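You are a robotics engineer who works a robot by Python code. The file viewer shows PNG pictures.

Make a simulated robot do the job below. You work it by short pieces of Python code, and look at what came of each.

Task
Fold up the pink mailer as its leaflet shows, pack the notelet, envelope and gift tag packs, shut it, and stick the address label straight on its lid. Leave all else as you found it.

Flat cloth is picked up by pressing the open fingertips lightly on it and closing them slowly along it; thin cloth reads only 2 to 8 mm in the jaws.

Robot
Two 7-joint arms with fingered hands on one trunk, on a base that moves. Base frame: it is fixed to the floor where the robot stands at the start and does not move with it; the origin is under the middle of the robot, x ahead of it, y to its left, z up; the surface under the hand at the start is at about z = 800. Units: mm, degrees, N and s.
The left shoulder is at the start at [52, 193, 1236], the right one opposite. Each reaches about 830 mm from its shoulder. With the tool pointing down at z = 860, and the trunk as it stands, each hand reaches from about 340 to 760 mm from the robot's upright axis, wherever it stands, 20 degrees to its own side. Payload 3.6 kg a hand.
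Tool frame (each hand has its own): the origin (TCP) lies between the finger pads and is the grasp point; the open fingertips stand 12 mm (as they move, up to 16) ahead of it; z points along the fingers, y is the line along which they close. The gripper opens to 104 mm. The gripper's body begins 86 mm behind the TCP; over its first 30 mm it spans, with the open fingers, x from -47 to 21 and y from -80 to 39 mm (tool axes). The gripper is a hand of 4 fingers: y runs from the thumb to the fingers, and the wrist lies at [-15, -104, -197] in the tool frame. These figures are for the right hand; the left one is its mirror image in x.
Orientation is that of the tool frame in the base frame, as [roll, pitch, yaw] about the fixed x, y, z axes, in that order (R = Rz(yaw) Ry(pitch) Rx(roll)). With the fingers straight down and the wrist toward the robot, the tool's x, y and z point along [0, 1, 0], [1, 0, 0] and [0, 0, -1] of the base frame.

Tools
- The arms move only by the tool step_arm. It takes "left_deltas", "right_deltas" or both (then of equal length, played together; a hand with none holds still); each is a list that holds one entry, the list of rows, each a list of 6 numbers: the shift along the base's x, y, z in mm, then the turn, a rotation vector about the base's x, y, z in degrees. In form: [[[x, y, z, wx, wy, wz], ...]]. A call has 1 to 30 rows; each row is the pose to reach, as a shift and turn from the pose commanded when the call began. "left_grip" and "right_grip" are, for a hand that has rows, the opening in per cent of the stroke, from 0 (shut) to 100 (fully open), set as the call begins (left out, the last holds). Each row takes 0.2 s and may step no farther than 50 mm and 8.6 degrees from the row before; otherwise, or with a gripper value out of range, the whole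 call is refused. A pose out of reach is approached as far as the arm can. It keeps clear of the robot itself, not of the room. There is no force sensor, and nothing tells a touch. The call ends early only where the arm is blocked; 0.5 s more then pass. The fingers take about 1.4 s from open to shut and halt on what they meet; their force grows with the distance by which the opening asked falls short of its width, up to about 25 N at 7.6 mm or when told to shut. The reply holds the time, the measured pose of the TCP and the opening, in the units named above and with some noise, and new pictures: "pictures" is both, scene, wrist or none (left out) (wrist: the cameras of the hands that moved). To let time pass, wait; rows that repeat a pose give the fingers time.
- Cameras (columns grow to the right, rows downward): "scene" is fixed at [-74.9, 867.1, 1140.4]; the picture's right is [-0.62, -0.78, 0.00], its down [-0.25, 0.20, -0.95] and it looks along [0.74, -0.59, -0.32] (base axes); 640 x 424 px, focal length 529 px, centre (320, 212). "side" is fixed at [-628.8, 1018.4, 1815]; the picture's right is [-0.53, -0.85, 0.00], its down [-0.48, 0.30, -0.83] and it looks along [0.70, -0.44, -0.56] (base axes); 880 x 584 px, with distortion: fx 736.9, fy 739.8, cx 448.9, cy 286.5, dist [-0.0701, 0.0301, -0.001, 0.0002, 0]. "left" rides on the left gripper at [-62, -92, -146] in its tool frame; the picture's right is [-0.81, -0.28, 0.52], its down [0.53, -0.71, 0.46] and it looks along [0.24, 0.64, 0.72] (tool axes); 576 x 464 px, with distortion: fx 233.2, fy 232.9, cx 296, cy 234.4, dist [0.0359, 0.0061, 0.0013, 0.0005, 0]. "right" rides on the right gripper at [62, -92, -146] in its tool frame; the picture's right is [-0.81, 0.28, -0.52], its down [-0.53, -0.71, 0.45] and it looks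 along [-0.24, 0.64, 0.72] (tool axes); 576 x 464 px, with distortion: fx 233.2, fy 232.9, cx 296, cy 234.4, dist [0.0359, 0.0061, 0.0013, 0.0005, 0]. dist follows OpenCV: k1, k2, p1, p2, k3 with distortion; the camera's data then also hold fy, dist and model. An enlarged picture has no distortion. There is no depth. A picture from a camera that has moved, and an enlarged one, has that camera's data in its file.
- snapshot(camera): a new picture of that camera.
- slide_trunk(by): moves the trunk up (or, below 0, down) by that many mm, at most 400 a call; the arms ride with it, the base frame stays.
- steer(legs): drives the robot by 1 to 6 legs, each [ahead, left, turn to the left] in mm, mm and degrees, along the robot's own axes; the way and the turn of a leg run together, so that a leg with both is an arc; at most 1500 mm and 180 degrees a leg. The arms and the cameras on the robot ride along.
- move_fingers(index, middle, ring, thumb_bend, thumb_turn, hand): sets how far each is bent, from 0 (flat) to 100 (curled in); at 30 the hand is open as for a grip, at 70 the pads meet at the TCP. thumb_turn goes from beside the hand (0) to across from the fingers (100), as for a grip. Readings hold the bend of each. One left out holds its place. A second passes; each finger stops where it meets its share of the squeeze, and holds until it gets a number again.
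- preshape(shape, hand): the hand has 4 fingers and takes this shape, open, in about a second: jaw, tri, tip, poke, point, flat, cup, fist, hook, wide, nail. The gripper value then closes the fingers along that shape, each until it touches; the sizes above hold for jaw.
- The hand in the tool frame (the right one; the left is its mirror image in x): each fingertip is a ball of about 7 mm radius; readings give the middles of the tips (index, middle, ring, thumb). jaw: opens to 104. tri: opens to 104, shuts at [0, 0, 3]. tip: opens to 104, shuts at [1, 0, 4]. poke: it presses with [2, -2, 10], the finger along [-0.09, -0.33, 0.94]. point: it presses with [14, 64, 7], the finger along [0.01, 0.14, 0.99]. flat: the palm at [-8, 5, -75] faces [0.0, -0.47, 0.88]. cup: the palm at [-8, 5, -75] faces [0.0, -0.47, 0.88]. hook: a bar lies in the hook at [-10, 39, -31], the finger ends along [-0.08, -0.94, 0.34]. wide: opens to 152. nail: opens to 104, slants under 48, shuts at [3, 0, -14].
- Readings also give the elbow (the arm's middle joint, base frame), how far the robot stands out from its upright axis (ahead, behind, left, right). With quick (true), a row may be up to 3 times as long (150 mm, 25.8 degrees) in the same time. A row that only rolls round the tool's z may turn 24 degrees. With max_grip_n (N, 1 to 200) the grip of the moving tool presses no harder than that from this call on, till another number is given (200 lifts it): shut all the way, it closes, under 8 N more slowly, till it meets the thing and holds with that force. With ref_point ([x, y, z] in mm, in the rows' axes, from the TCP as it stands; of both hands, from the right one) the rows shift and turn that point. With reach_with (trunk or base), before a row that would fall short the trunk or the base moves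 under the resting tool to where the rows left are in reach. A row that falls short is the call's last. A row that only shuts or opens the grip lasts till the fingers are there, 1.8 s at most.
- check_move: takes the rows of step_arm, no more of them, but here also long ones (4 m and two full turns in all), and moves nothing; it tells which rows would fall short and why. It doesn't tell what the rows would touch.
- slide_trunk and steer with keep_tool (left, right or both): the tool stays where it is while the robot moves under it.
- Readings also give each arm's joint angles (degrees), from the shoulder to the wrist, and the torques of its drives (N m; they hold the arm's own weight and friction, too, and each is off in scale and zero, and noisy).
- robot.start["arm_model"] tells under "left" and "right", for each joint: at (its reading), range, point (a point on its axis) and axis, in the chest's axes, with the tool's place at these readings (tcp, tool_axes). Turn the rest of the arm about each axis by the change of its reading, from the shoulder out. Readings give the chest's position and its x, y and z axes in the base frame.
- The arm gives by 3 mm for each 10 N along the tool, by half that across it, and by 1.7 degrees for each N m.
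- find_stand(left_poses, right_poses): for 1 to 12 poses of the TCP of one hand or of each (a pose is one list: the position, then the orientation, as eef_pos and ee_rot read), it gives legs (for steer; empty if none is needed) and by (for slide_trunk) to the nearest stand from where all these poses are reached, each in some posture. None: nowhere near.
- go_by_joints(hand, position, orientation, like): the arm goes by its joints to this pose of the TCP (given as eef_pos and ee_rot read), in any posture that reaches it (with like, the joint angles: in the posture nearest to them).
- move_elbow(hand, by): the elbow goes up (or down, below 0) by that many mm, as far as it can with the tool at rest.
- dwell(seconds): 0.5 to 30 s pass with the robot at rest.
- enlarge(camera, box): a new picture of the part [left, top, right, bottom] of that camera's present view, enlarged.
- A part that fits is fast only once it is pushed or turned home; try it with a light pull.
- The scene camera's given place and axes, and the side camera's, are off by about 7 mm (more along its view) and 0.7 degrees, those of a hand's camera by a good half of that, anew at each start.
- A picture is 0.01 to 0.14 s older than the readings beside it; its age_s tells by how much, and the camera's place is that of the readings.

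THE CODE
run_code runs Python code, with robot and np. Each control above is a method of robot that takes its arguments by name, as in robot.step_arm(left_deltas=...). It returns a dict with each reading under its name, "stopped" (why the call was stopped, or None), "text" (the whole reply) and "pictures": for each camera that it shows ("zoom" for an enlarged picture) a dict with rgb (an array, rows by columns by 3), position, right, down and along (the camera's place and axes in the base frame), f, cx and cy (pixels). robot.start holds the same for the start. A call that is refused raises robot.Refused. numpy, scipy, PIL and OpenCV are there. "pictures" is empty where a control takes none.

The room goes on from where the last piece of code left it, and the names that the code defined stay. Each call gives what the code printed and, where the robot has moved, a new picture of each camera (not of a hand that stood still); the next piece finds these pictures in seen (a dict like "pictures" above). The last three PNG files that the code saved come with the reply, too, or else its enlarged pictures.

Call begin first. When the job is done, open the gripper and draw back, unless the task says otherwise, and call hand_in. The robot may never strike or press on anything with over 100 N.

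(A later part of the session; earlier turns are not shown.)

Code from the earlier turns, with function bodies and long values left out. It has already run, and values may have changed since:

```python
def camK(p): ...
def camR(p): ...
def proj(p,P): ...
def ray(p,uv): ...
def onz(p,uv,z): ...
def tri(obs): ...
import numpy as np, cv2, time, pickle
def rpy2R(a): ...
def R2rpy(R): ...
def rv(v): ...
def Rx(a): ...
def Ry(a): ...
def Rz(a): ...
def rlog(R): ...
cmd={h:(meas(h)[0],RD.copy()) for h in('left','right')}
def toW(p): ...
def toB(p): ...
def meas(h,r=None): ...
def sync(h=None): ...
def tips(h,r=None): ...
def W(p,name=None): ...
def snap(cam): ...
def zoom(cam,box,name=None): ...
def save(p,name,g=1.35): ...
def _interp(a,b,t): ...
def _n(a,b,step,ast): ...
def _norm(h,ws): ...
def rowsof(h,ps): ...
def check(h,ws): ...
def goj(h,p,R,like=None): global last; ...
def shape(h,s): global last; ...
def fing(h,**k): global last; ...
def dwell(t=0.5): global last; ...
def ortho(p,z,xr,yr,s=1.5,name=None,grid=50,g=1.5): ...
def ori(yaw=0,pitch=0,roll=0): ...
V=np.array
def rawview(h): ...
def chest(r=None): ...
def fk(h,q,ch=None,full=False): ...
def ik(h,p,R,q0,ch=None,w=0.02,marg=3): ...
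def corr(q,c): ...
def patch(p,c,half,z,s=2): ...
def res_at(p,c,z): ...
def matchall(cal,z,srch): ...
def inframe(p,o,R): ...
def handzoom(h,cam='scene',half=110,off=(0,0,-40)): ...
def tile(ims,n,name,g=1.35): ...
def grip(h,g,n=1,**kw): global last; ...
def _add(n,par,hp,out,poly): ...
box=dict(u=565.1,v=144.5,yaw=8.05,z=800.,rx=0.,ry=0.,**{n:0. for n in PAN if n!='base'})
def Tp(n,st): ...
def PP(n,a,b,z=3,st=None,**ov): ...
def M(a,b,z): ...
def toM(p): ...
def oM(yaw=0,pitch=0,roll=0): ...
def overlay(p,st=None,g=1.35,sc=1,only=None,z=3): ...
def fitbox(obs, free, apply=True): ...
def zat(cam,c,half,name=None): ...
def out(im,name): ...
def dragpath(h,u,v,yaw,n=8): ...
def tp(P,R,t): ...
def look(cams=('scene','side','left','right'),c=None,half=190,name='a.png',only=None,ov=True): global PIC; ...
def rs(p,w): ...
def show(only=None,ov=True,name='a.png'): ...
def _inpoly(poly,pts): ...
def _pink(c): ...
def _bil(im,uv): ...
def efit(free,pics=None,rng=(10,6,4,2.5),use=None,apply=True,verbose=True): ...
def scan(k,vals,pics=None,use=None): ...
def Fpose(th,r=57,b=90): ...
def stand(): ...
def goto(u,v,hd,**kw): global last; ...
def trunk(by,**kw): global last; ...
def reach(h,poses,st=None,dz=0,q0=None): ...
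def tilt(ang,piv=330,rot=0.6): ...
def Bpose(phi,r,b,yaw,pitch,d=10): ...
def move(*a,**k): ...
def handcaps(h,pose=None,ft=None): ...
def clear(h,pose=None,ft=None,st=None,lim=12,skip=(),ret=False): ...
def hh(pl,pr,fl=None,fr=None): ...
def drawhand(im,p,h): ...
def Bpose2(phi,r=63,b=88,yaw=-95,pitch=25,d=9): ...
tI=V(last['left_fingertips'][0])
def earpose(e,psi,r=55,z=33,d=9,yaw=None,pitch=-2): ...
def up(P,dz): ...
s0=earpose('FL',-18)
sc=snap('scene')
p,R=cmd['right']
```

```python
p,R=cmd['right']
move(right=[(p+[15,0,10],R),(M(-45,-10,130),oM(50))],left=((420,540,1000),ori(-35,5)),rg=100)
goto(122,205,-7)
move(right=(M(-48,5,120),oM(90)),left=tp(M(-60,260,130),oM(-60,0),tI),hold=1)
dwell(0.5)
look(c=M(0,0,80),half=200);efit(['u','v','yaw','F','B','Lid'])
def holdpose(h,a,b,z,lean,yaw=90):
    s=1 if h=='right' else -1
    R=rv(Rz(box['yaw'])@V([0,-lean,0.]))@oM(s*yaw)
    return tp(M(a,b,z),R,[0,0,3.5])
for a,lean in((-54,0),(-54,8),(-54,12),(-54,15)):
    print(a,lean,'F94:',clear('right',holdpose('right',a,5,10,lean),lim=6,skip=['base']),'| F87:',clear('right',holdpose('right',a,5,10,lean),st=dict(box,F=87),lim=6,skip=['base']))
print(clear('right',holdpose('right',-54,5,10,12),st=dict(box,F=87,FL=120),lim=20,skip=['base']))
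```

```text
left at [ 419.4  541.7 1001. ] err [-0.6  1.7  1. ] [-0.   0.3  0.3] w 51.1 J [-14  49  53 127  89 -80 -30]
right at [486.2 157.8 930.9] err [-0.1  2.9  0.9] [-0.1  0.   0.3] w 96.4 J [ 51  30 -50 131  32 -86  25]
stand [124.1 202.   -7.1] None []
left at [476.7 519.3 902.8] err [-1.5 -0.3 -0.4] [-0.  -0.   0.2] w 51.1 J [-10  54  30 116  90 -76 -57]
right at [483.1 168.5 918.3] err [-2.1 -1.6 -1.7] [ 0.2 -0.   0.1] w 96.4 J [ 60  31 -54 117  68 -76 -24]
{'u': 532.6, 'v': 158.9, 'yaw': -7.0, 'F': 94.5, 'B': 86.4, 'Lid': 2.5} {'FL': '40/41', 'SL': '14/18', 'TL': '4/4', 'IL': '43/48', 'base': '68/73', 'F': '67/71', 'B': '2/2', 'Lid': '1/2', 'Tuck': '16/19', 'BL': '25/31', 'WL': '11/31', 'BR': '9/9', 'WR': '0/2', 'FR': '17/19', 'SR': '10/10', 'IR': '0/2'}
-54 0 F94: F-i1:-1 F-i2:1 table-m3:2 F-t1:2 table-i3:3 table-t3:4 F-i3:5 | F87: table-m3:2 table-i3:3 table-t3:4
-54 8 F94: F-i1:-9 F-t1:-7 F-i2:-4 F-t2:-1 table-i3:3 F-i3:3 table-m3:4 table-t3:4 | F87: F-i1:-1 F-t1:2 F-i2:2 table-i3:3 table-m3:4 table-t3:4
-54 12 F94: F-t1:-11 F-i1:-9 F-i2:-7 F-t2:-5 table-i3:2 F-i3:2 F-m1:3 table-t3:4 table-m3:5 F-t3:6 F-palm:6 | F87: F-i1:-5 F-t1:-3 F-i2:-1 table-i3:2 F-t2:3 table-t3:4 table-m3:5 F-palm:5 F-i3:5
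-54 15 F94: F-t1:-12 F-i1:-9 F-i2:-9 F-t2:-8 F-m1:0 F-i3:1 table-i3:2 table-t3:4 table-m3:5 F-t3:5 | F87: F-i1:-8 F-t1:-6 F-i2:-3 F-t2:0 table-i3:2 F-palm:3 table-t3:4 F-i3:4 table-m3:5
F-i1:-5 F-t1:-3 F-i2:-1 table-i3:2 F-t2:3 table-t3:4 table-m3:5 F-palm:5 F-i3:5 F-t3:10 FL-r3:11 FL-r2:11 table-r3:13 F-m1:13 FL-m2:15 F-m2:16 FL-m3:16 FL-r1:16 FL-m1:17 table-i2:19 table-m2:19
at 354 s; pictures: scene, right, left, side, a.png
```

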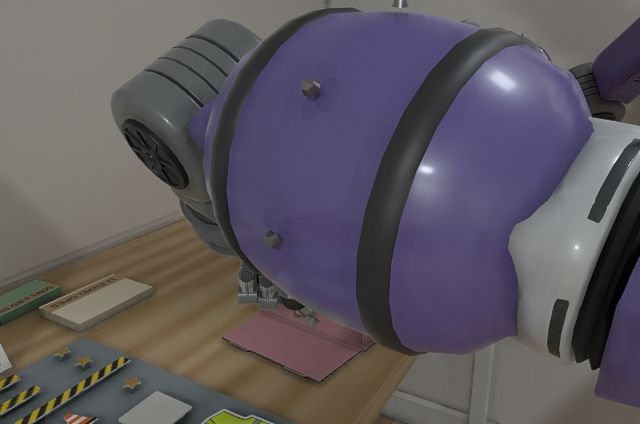

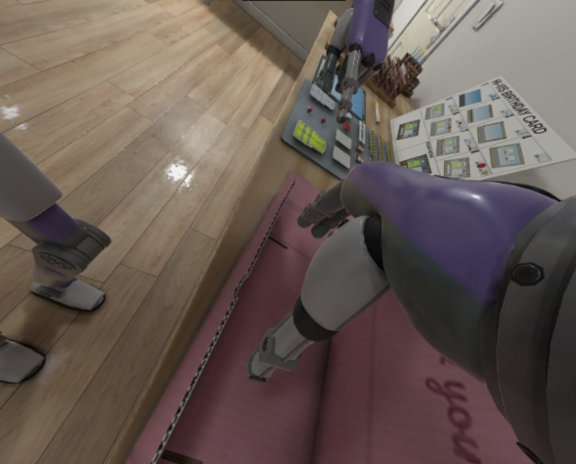

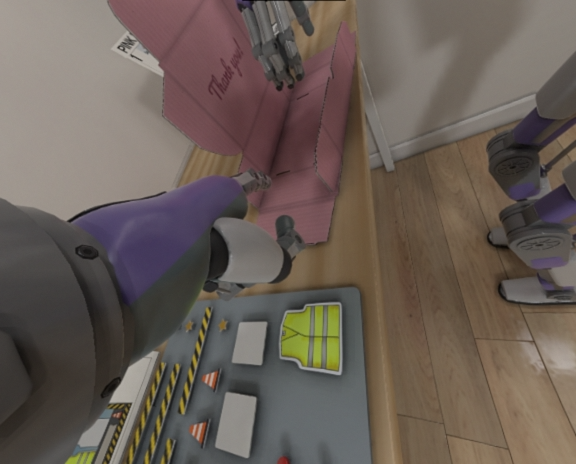

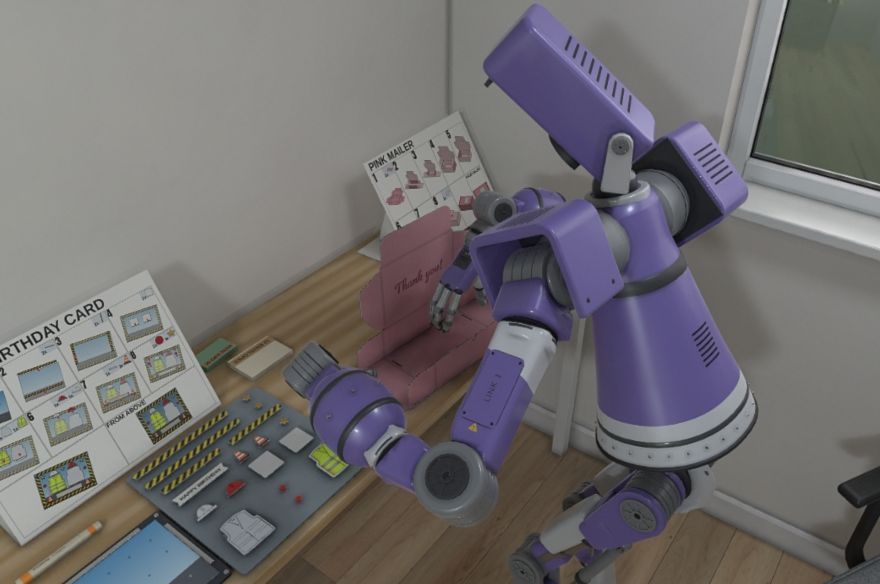

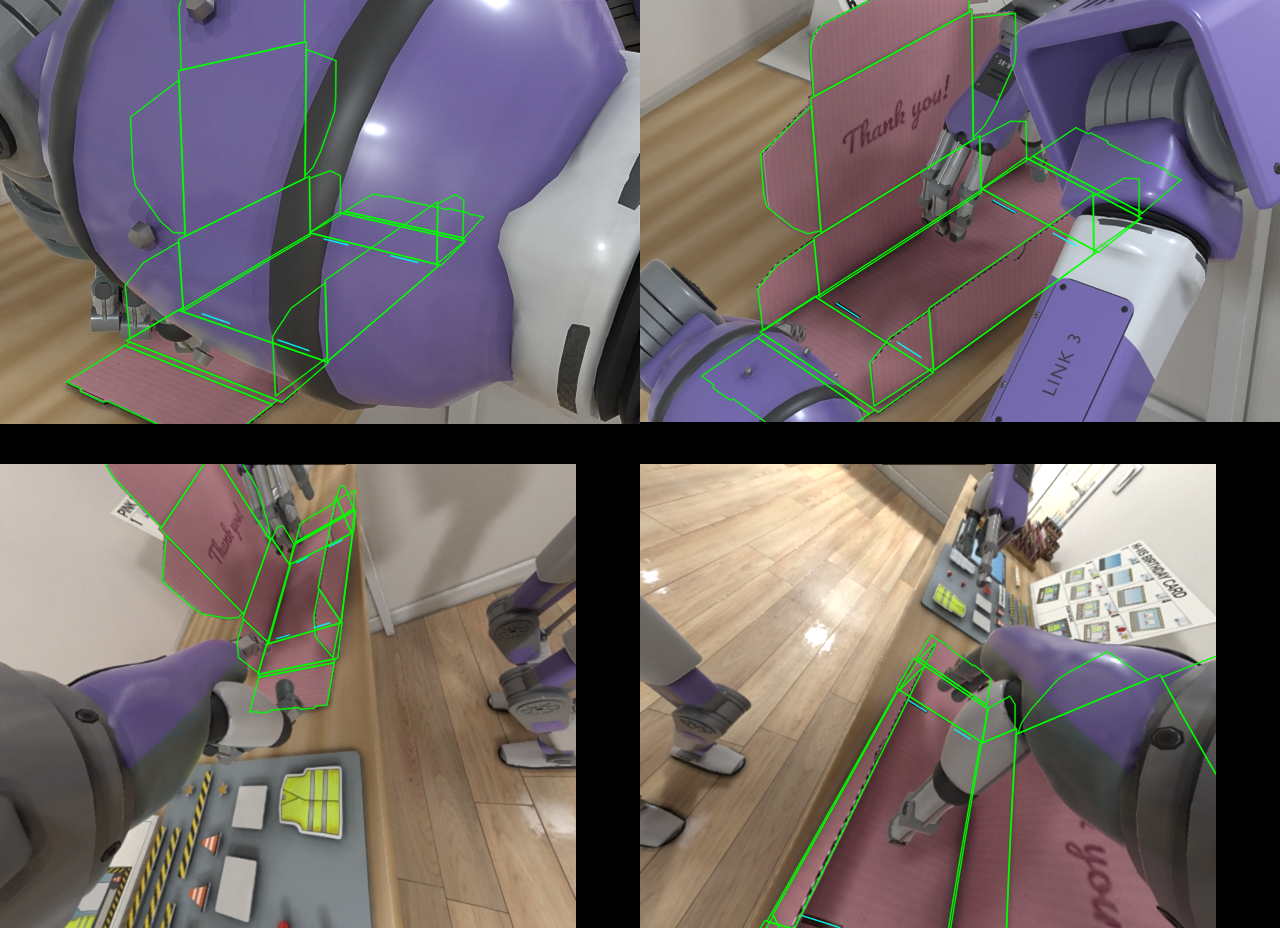

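```python
move(right=holdpose('right',-51,-3,30,0),step=25)
move(right=holdpose('right',-51,-3,4,0),step=8,hold=1)
move(right=holdpose('right',-51,-3,4,11),ast=3,hold=2)
look(c=M(-20,60,40),half=140);efit(['u','v','yaw']);scan('F',range(82,96,3),use=['F','FL','FR'])
EP=dict(z=20,pitch=-14,r=57)
print(clear('left',earpose('FL',0,**EP),lim=15))
s0=earpose('FL',-20,**EP)
move(left=[up(s0,90),s0],step=30,hold=1)
move(left=[earpose('FL',p,**EP) for p in range(-10,46,8)],hold=2)
box['FL']=40
look(c=M(-20,110,40),half=120); efit(['u','v','yaw','F'],use=['base','F','B','BL','SL','IL','Lid','WL','FR','SR','IR']);scan('FL',range(10,52,6)); show()
print(toM(tips('left'))[0])
```

```text
right at [478.3 163.7 832.5] err [-3.3  1.6 -1. ] [ 0.3  0.1 -0.2] w 96.4 J [ 53  32 -58 109  63 -66 -33]
right at [479.2 164.  813.4] err [-2.5  1.9  5.9] [ 1.2 -0.4 -0.1] w 96.1 J [ 51  32 -58 106  64 -63 -37]
right at [478.9 163.2 811. ] err [-2.1  0.9  3.6] [ 0.9 -0.3  0.3] w 94.6 J [ 47  34 -59 114  50 -58 -35]
{'u': 531.2, 'v': 159.6, 'yaw': -7.3} {'FL': '7/21', 'SL': '18/23', 'TL': '5/5', 'IL': '35/39', 'base': '34/35', 'F': '2/6', 'B': '2/2', 'BL': '29/32', 'WL': '13/36', 'BR': '15/20', 'SR': '9/9', 'Lid': '0/1', 'Tuck': '2/4', 'FR': '8/9', 'IR': '0/1', 'WR': '6/12'}
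F [(92, 83.4), (91, 83.4), (27, 91.0), (23, 92.5)]
FL-i3:4 FL-i2:6 table-i3:10 SL-i3:10 FL-i1:11
left at [409.4 432.8 814.4] err [-3.1 -0.3 -2.9] [0.  0.  0.1] w 51.1 J [-10  52   3 131  55 -68 -28]
left at [483.5 430.  817.6] err [-0.7 -0.7  0.2] [ 0.2 -0.  -0.1] w 52.2 J [ 14  53 -10 117  63 -74 -39]
{'u': 532.5, 'v': 161.0, 'yaw': -6.9, 'F': 83.6} {'BL': '26/29', 'SL': '38/38', 'IL': '18/28', 'F': '37/39', 'B': '1/2', 'WL': '18/23', 'SR': '0/1', 'base': '15/16'}
FL [(30, 36.7), (30, 36.5), (29, 36.7), (17, 44.2)]
[-50.  163.7  19.5]
at 367 s; pictures: scene, right, left, side, a.png
```

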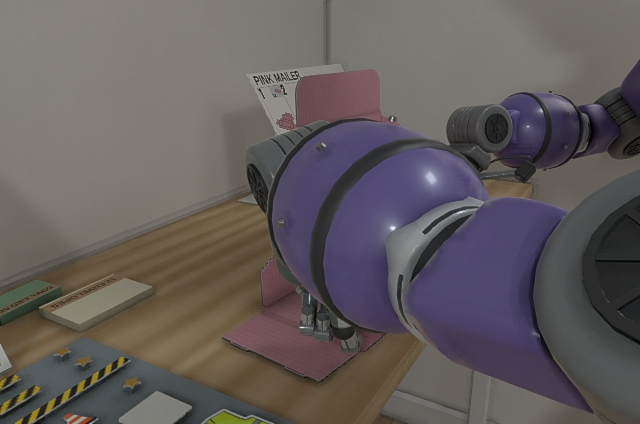

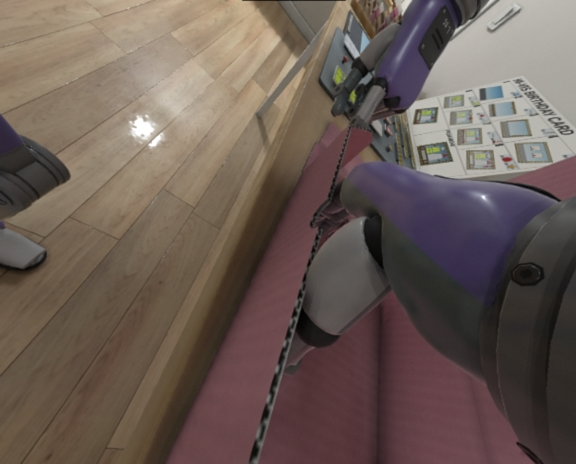

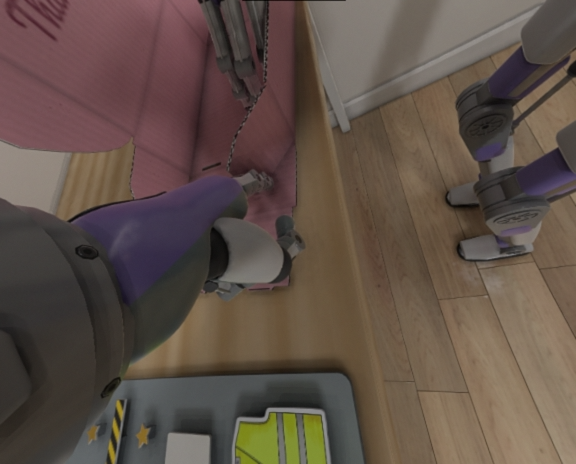

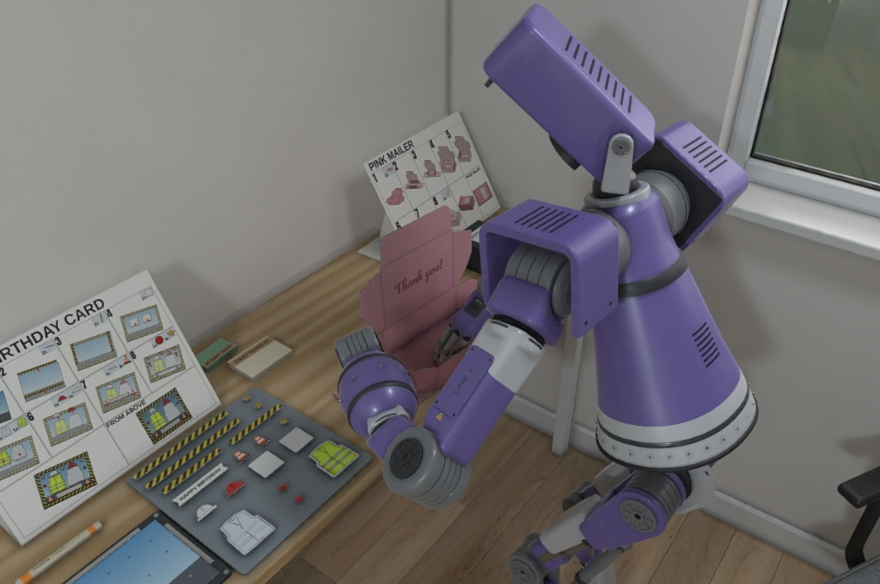

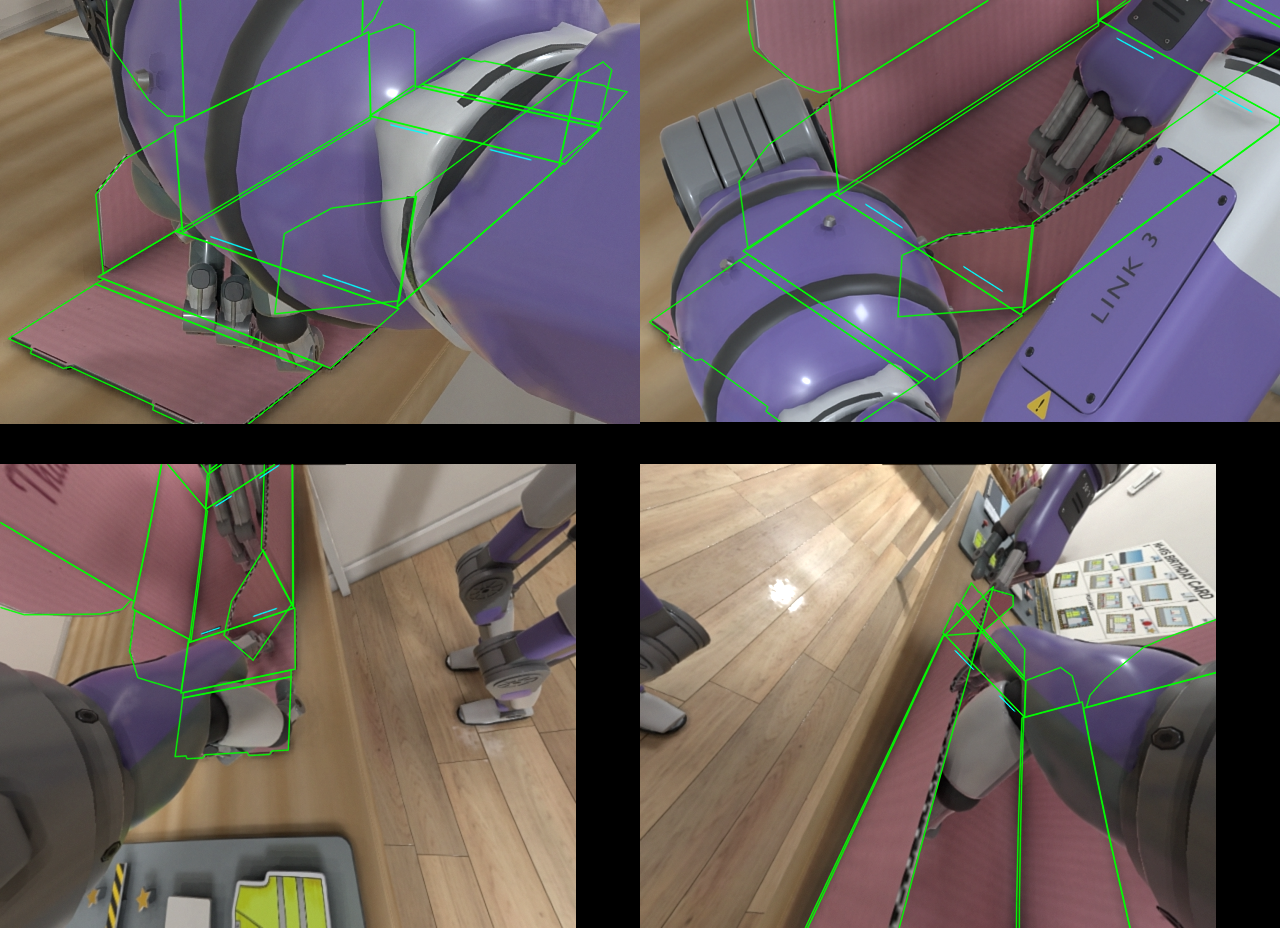

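```python
def earpose(e,psi,r=57,z=22,d=9,yaw=None,pitch=-14,wall=None):
    f=1 if e[0]=='B' else -1; s=1 if e[1]=='L' else -1
    P=PP(e,f*(76.5+z-1.5),s*(115.5+r),1.5-d,**{e:psi,e[0]:wall or min(box[e[0]],90)})
    if yaw is None: yaw=np.interp(psi,[0,60,120],[-98,-90,-75]) if f>0 else np.interp(psi,[0,60,120],[-55,-70,-92])
    return tp(P,oM(s*yaw,pitch),V([-abs(tI[0])*s,tI[1],tI[2]]))
print(hh(earpose('FL',118),None))
move(left=[earpose('FL',p,z=20) for p in list(range(48,117,8))+[117]],hold=2)
box['FL']=114
look(c=M(-20,110,40),half=120,name='b.png'); scan('FL',range(98,122,5)); show(name='b.png')
move(left=[earpose('FL',p,z=20) for p in(105,95,85,70,55)],hold=2)
move(left=up(earpose('FL',55,r=65,d=30),70),hold=1)
box['FL']=88
look(c=M(-20,110,40),half=120); efit(['u','v','yaw','F'],use=['base','F','B','BL','SL','IL','Lid','WL','FR','SR','IR']); scan('FL',range(72,100,5)); show()
```

```text
('i3', 'm2', 27)
left at [545.3 359.2 824.3] err [-1.2 -0.5  0.8] [ 0.2 -0.1  0.1] w 56.0 J [ 41  41 -28 103  65 -87 -59]
FL [(12, 119.0), (10, 102.6), (7, 116.4), (7, 103.8)]
left at [501.2 422.1 824.1] err [-0.   0.7  2.2] [ 0.1 -0.4  0.1] w 50.7 J [ 20  52 -13 115  64 -77 -42]
left at [498.8 443.7 894.5] err [0.6 0.  1.3] [ 0.1 -0.4  0.1] w 50.7 J [ 20  59  -5 121  74 -82 -39]
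{'u': 532.6, 'v': 159.2, 'yaw': -7.1, 'F': 83.4} {'base': '53/54', 'BL': '17/19', 'SL': '33/36', 'IL': '45/47', 'WL': '6/15', 'B': '2/2', 'SR': '5/7', 'F': '23/23'}
FL [(46, 85.0), (46, 85.0), (44, 85.1), (37, 84.9)]
at 378 s; pictures: scene, left, side, b.png, a.png
```

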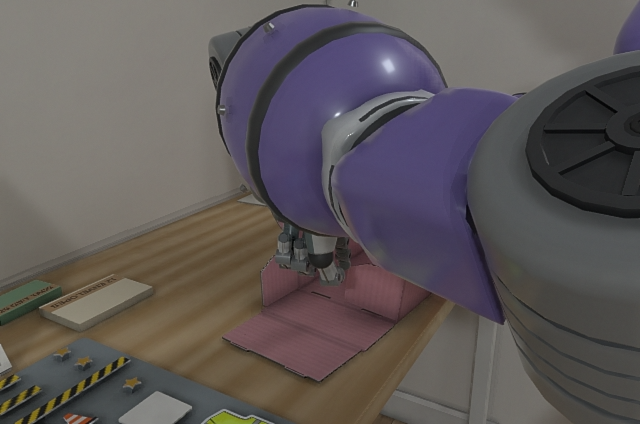

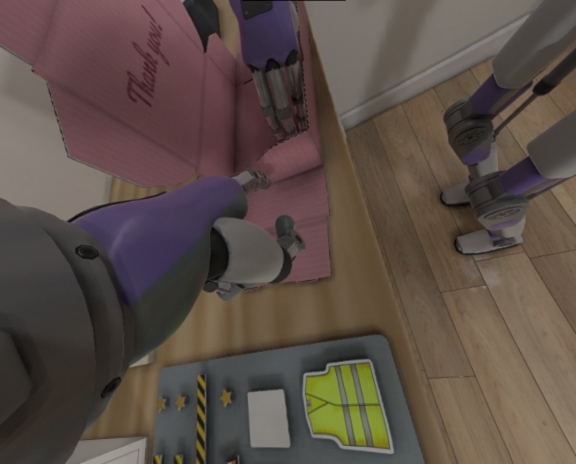

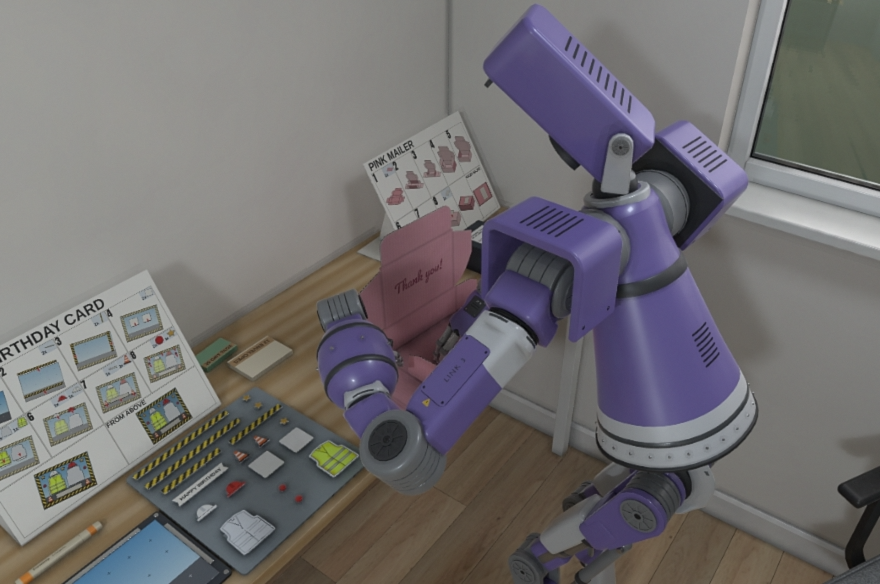

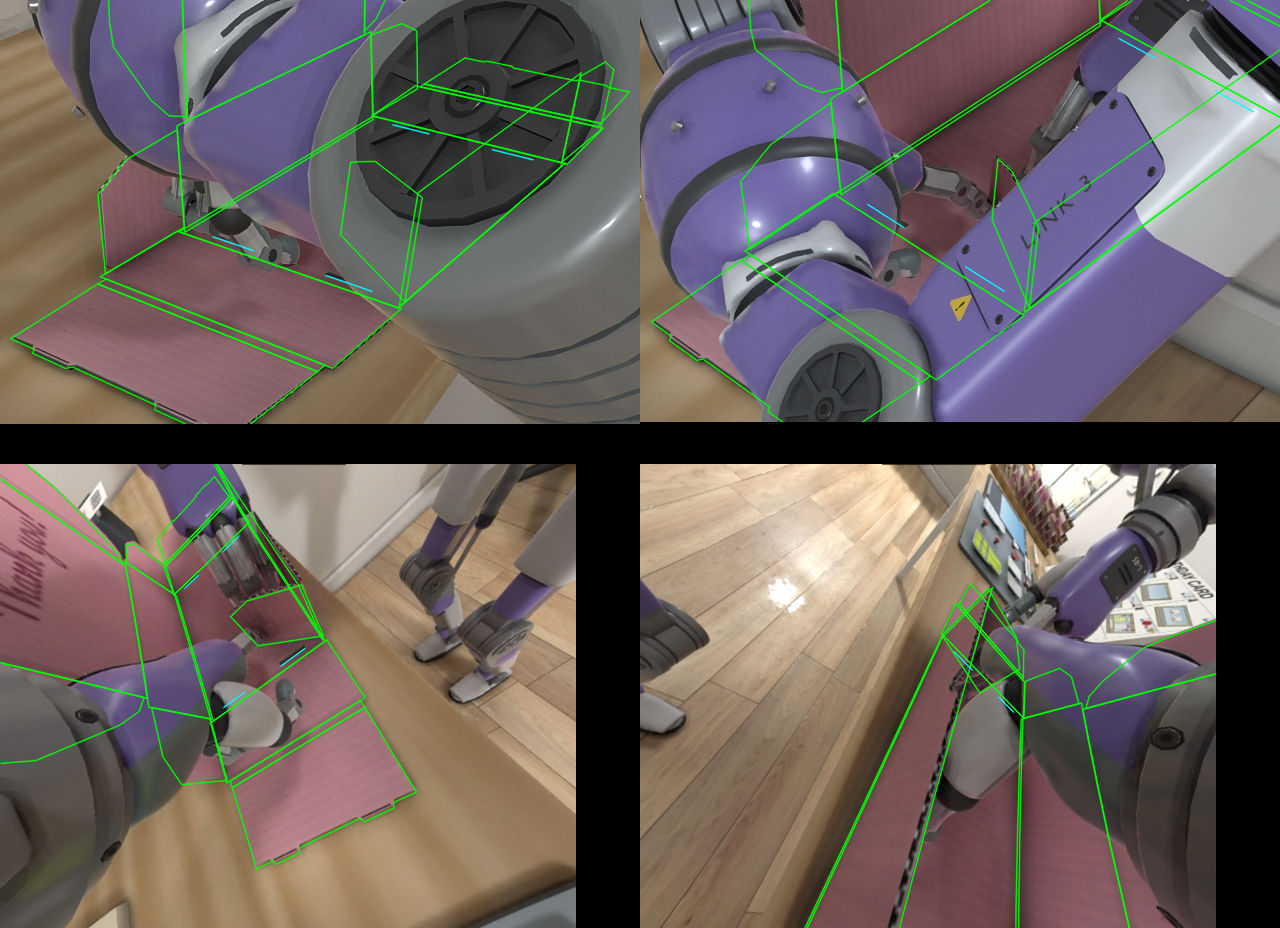

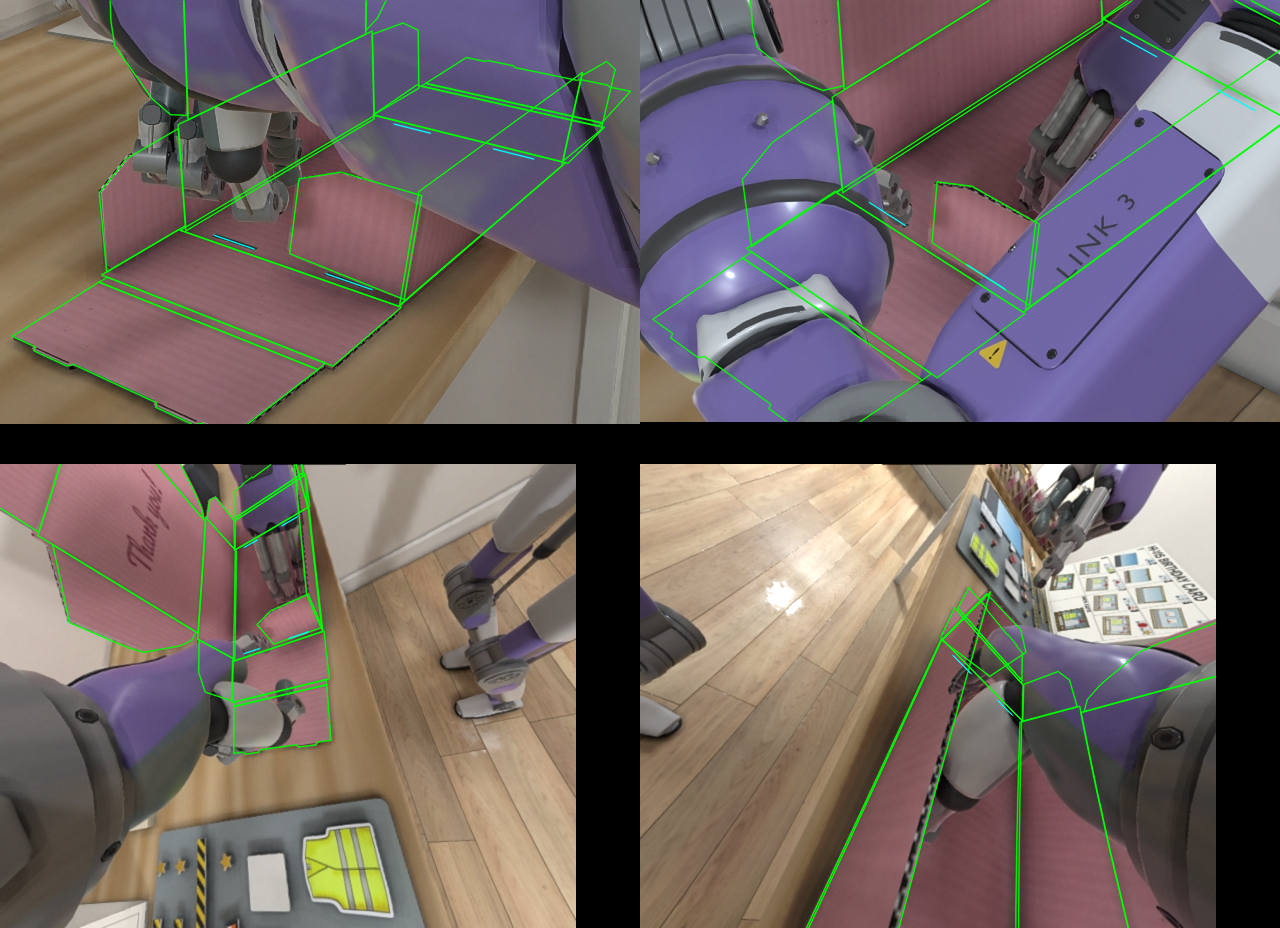

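```python
move(left=[earpose('FL',55,r=65,d=30,z=25)]+[earpose('FL',p,z=20) for p in (70,85,100,110,117,121)],hold=2)
move(left=[earpose('FL',p,z=20) for p in(110,100,90,75,55)])
move(left=[earpose('FL',50,r=65,d=60,z=30),tp(M(20,225,110),oM(-90,-10),tI)],hold=1)
move(right=holdpose('right',-51,-3,4,0),ast=4)
move(right=[holdpose('right',-48,-3,35,0),holdpose('right',5,-3,35,0)],hold=1)
look(c=M(0,90,60),half=150); box.update(FL=88,F=88); efit(['u','v','yaw','F','FL','B','Lid']); show()
for a in(5,12,20): print(a,clear('right',holdpose('right',a,-3,10,0),lim=15,skip=['base']))
for psi in(-20,0,30,60,90,121): print(psi,clear('left',earpose('BL',psi),st=dict(box,BL=max(psi,0)),lim=14),hh(earpose('BL',psi),holdpose('right',12,-3,10,0)))
reach('left',[up(earpose('BL',-20,r=75,d=20),60),earpose('BL',-20),earpose('BL',120)])
```

```text
left at [545.9 354.1 822.8] err [-1.2  0.4 -0.8] [0.2 0.1 0.2] w 57.3 J [ 42  41 -30 102  65 -88 -60]
left at [498.4 420.4 822.5] err [-3.5  0.8  0.4] [-0.1 -0.1 -0.4] w 51.4 J [ 20  52 -14 115  65 -76 -42]
left at [602.1 478.6 903. ] err [-2.9 -0.1  2.4] [ 0.   0.1 -0.1] w 51.4 J [ 50  52 -20  88  82 -95 -75]
right at [482.7 163.5 813.5] err [1.1 1.  6. ] [ 1.1 -0.6 -0. ] w 94.5 J [ 51  32 -58 106  64 -63 -37]
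right at [535.4 157.1 837.5] err [-1.7  1.5 -1. ] [0.2 0.1 0.1] w 102.6 J [ 59  27 -56  97  70 -68 -41]
{'u': 532.3, 'v': 159.4, 'yaw': -7.2, 'F': 89.4, 'FL': 89.0, 'B': 87.0, 'Lid': 3.5} {'base': '46/54', 'FL': '21/32', 'BL': '42/43', 'SL': '21/21', 'TL': '2/2', 'IL': '38/41', 'B': '1/1', 'WL': '19/36', 'BR': '13/16', 'F': '15/15'}
5 table-m3:2 table-t3:4 table-i3:4 table-r3:7 Lid-wrist:9 WR-wrist:9 Tuck-wrist:10
12 table-m3:2 Lid-wrist:2 WR-wrist:2 Tuck-wrist:3 table-t3:4 table-i3:4 table-r3:7 Lid-flange:11
20 Lid-wrist:-6 WR-wrist:-6 Tuck-wrist:-4 table-m3:2 Lid-flange:3 table-t3:4 table-i3:4 table-r3:7 Lid-palm:9 WR-flange:15
-20 table-i3:13 ('i3', 'r2', 115)
0 BL-i2:1 BL-i3:1 BL-i1:3 SL-i3:13 table-i3:14 ('i3', 'r2', 112)
30 BL-i3:2 BL-i2:4 BL-i1:10 SL-i3:13 ('i3', 'm2', 100)
60 BL-i3:2 BL-i2:6 SL-i3:14 ('i3', 'm2', 78)
90 BL-i3:2 BL-i2:7 ('i3', 'm2', 50)
121 BL-i3:2 BL-i2:7 ('i3', 'm2', 19)
left tcp [714.2 416.6 877.3] err 0.0 [ 76  30 -35  50  68 -95 -93] elbow [ 455.   497.3 1097.2] wrist [ 742.6  464.4 1094. ]
left tcp [696.2 405.6 818.1] err 0.0 [ 70  29 -36  50  67 -89 -94] elbow [ 440.   492.9 1069.8] wrist [ 724.7  453.4 1034.8]
left tcp [566.2 352.7 822.4] err 0.0 [ 40  37 -24 101  58 -86 -47] elbow [ 324.8  551.  1002.6] wrist [ 573.8  407.8 1039.1]
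at 390 s; pictures: scene, right, left, side, a.png
```

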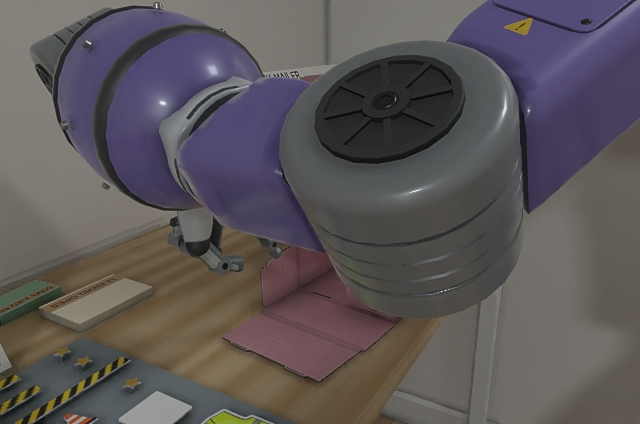

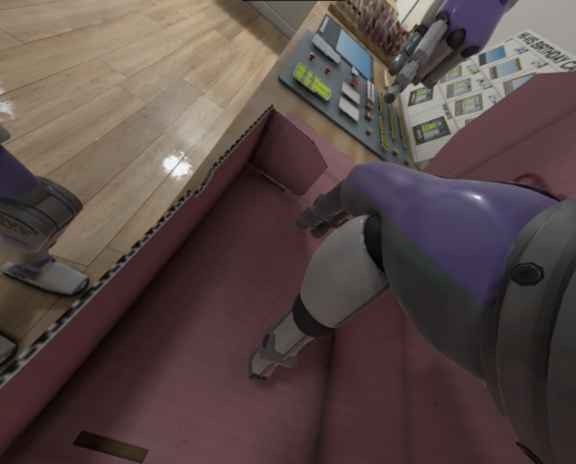

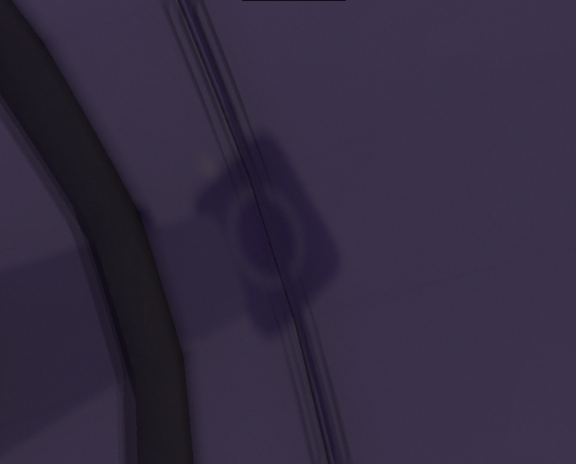

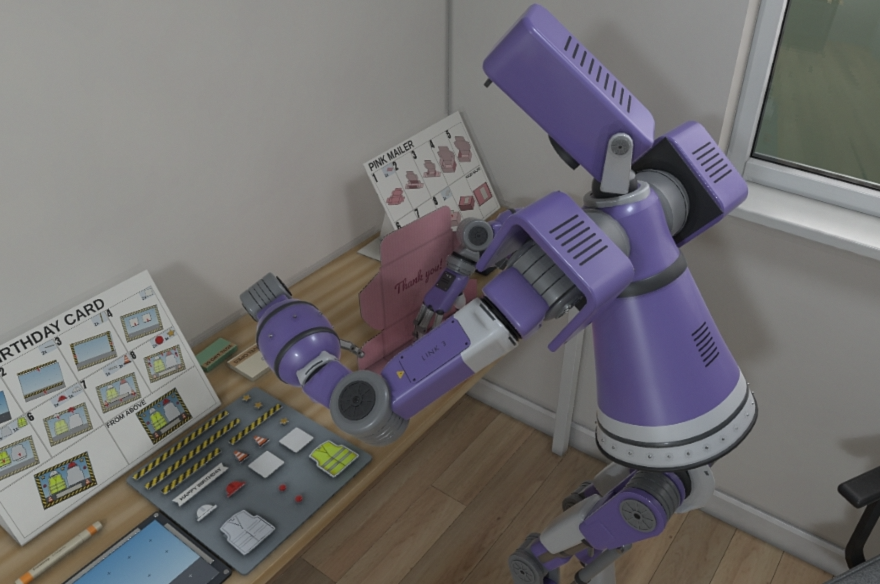

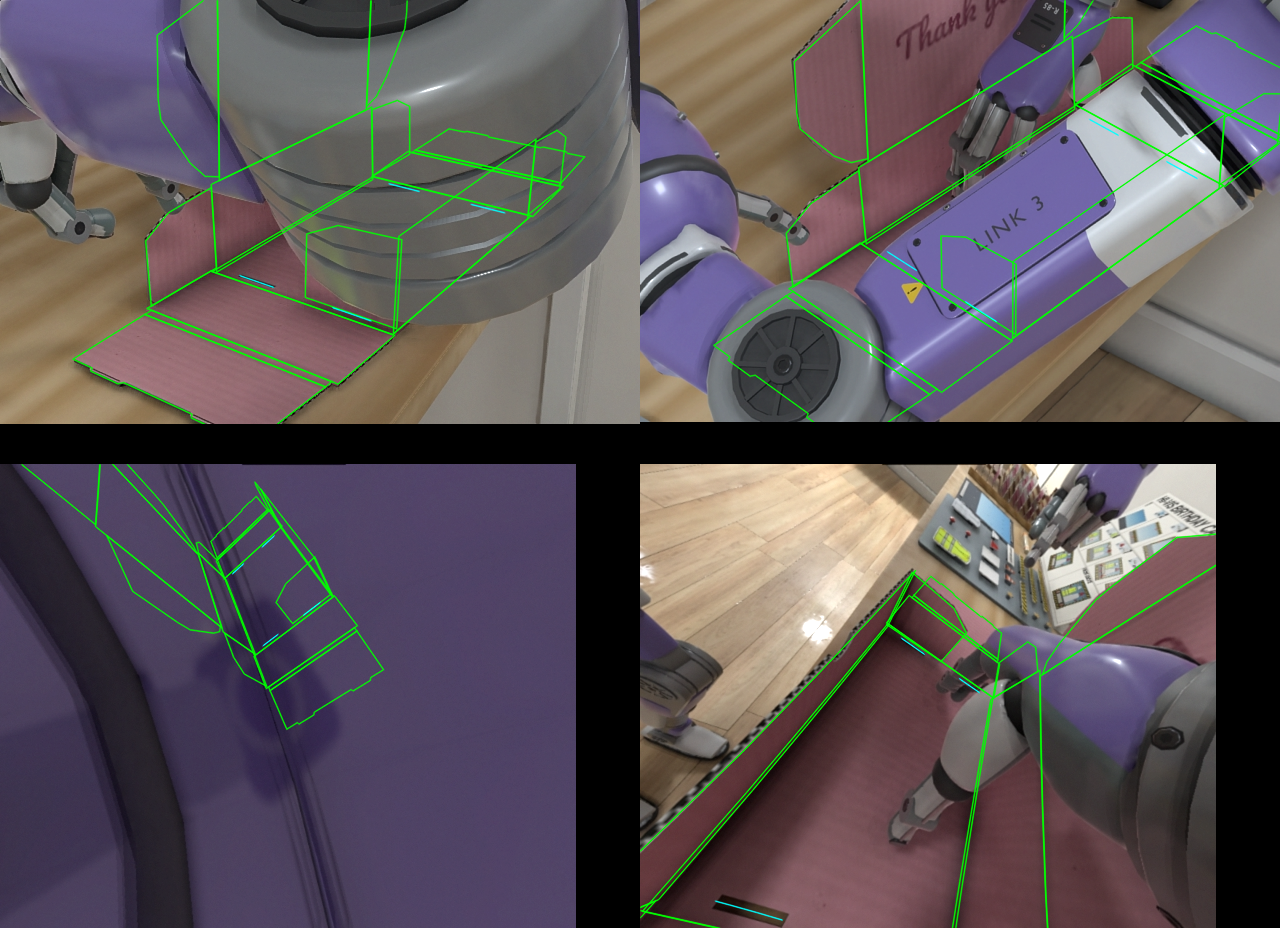

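```python
move(right=holdpose('right',16,-6,30,0))
move(right=holdpose('right',16,-6,3.5,0),step=8,hold=1)
move(left=[up(earpose('BL',-20,r=95,d=20),70),earpose('BL',-20,r=70,d=15,z=26),earpose('BL',-14)],step=25,hold=1)
move(left=[earpose('BL',p) for p in range(-6,46,8)],hold=2)
box['BL']=38
look(c=M(20,110,40),half=120,name='b.png'); efit(['u','v','yaw','B'],use=['base','F','B','FL','SL','IL','Lid','WL','FR','SR','IR']);scan('BL',range(10,52,6)); show(name='b.png')
if box['BL']>25 and abs(box['yaw']+7.2)<3:
    move(left=[earpose('BL',p) for p in list(range(48,117,8))+[117,121]],hold=2)
    move(left=[earpose('BL',p) for p in(110,100,90,75,55)])
    move(left=[earpose('BL',55,r=65,d=50,z=30),tp(M(-20,240,120),oM(-60,0),tI)],hold=1)
    box['BL']=88
    look(c=M(20,110,40),half=120); efit(['u','v','yaw','B','F','FL']); scan('BL',range(72,100,5)); show()
```

```text
right at [546.5 151.3 833.4] err [-1.  -0.2 -0.1] [0.2 0.1 0.1] w 102.6 J [ 60  27 -56  94  70 -68 -43]
right at [546.7 153.4 812.6] err [-0.8  2.   5.6] [ 1.4 -0.6  0.3] w 101.6 J [ 58  26 -56  91  71 -65 -47]
left at [688.2 408.  818.8] err [-3.  -1.   0.4] [ 0.1 -0.3 -0.1] w 51.4 J [ 68  30 -34  54  67 -89 -93]
left at [626.3 413.6 820.8] err [-1.4 -0.7 -0.4] [ 0.1 -0.  -0.2] w 55.6 J [ 53  39 -30  79  69 -89 -77]
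{'u': 532.2, 'v': 159.2, 'yaw': -7.0, 'B': 87.3} {'base': '65/79', 'FL': '30/39', 'SL': '30/31', 'IL': '43/51', 'B': '2/2', 'WL': '33/43', 'F': '19/22'}
BL [(25, 50.4), (9, 44.7), (5, 43.1), (5, 29.2)]
left at [565.  352.  821.4] err [-0.6  0.4 -0.8] [ 0.2 -0.2 -0.2] w 51.1 J [ 41  39 -28 102  60 -84 -45]
left at [610.3 411.  820.4] err [-2.4  2.8 -1.1] [-0.  -0.2 -0. ] w 53.0 J [ 50  41 -29  84  69 -88 -73]
left at [512.9 494.9 895.6] err [-1.8  0.1  2.4] [ 0.2 -0.1  0.2] w 53.0 J [  0  60  16 112  90 -69 -53]
{'u': 532.6, 'v': 159.5, 'yaw': -6.9, 'B': 82.5, 'F': 89.0, 'FL': 89.4} {'base': '64/78', 'FL': '53/77', 'SL': '36/42', 'TL': '4/5', 'IL': '35/42', 'F': '42/44', 'B': '1/2', 'BL': '11/22', 'WL': '21/45', 'BR': '4/4', 'SR': '0/7', 'IR': '3/5'}
BL [(44, 80.8), (43, 80.8), (37, 81.0), (13, 84.1)]
at 407 s; pictures: scene, right, left, side, b.png, a.png
```

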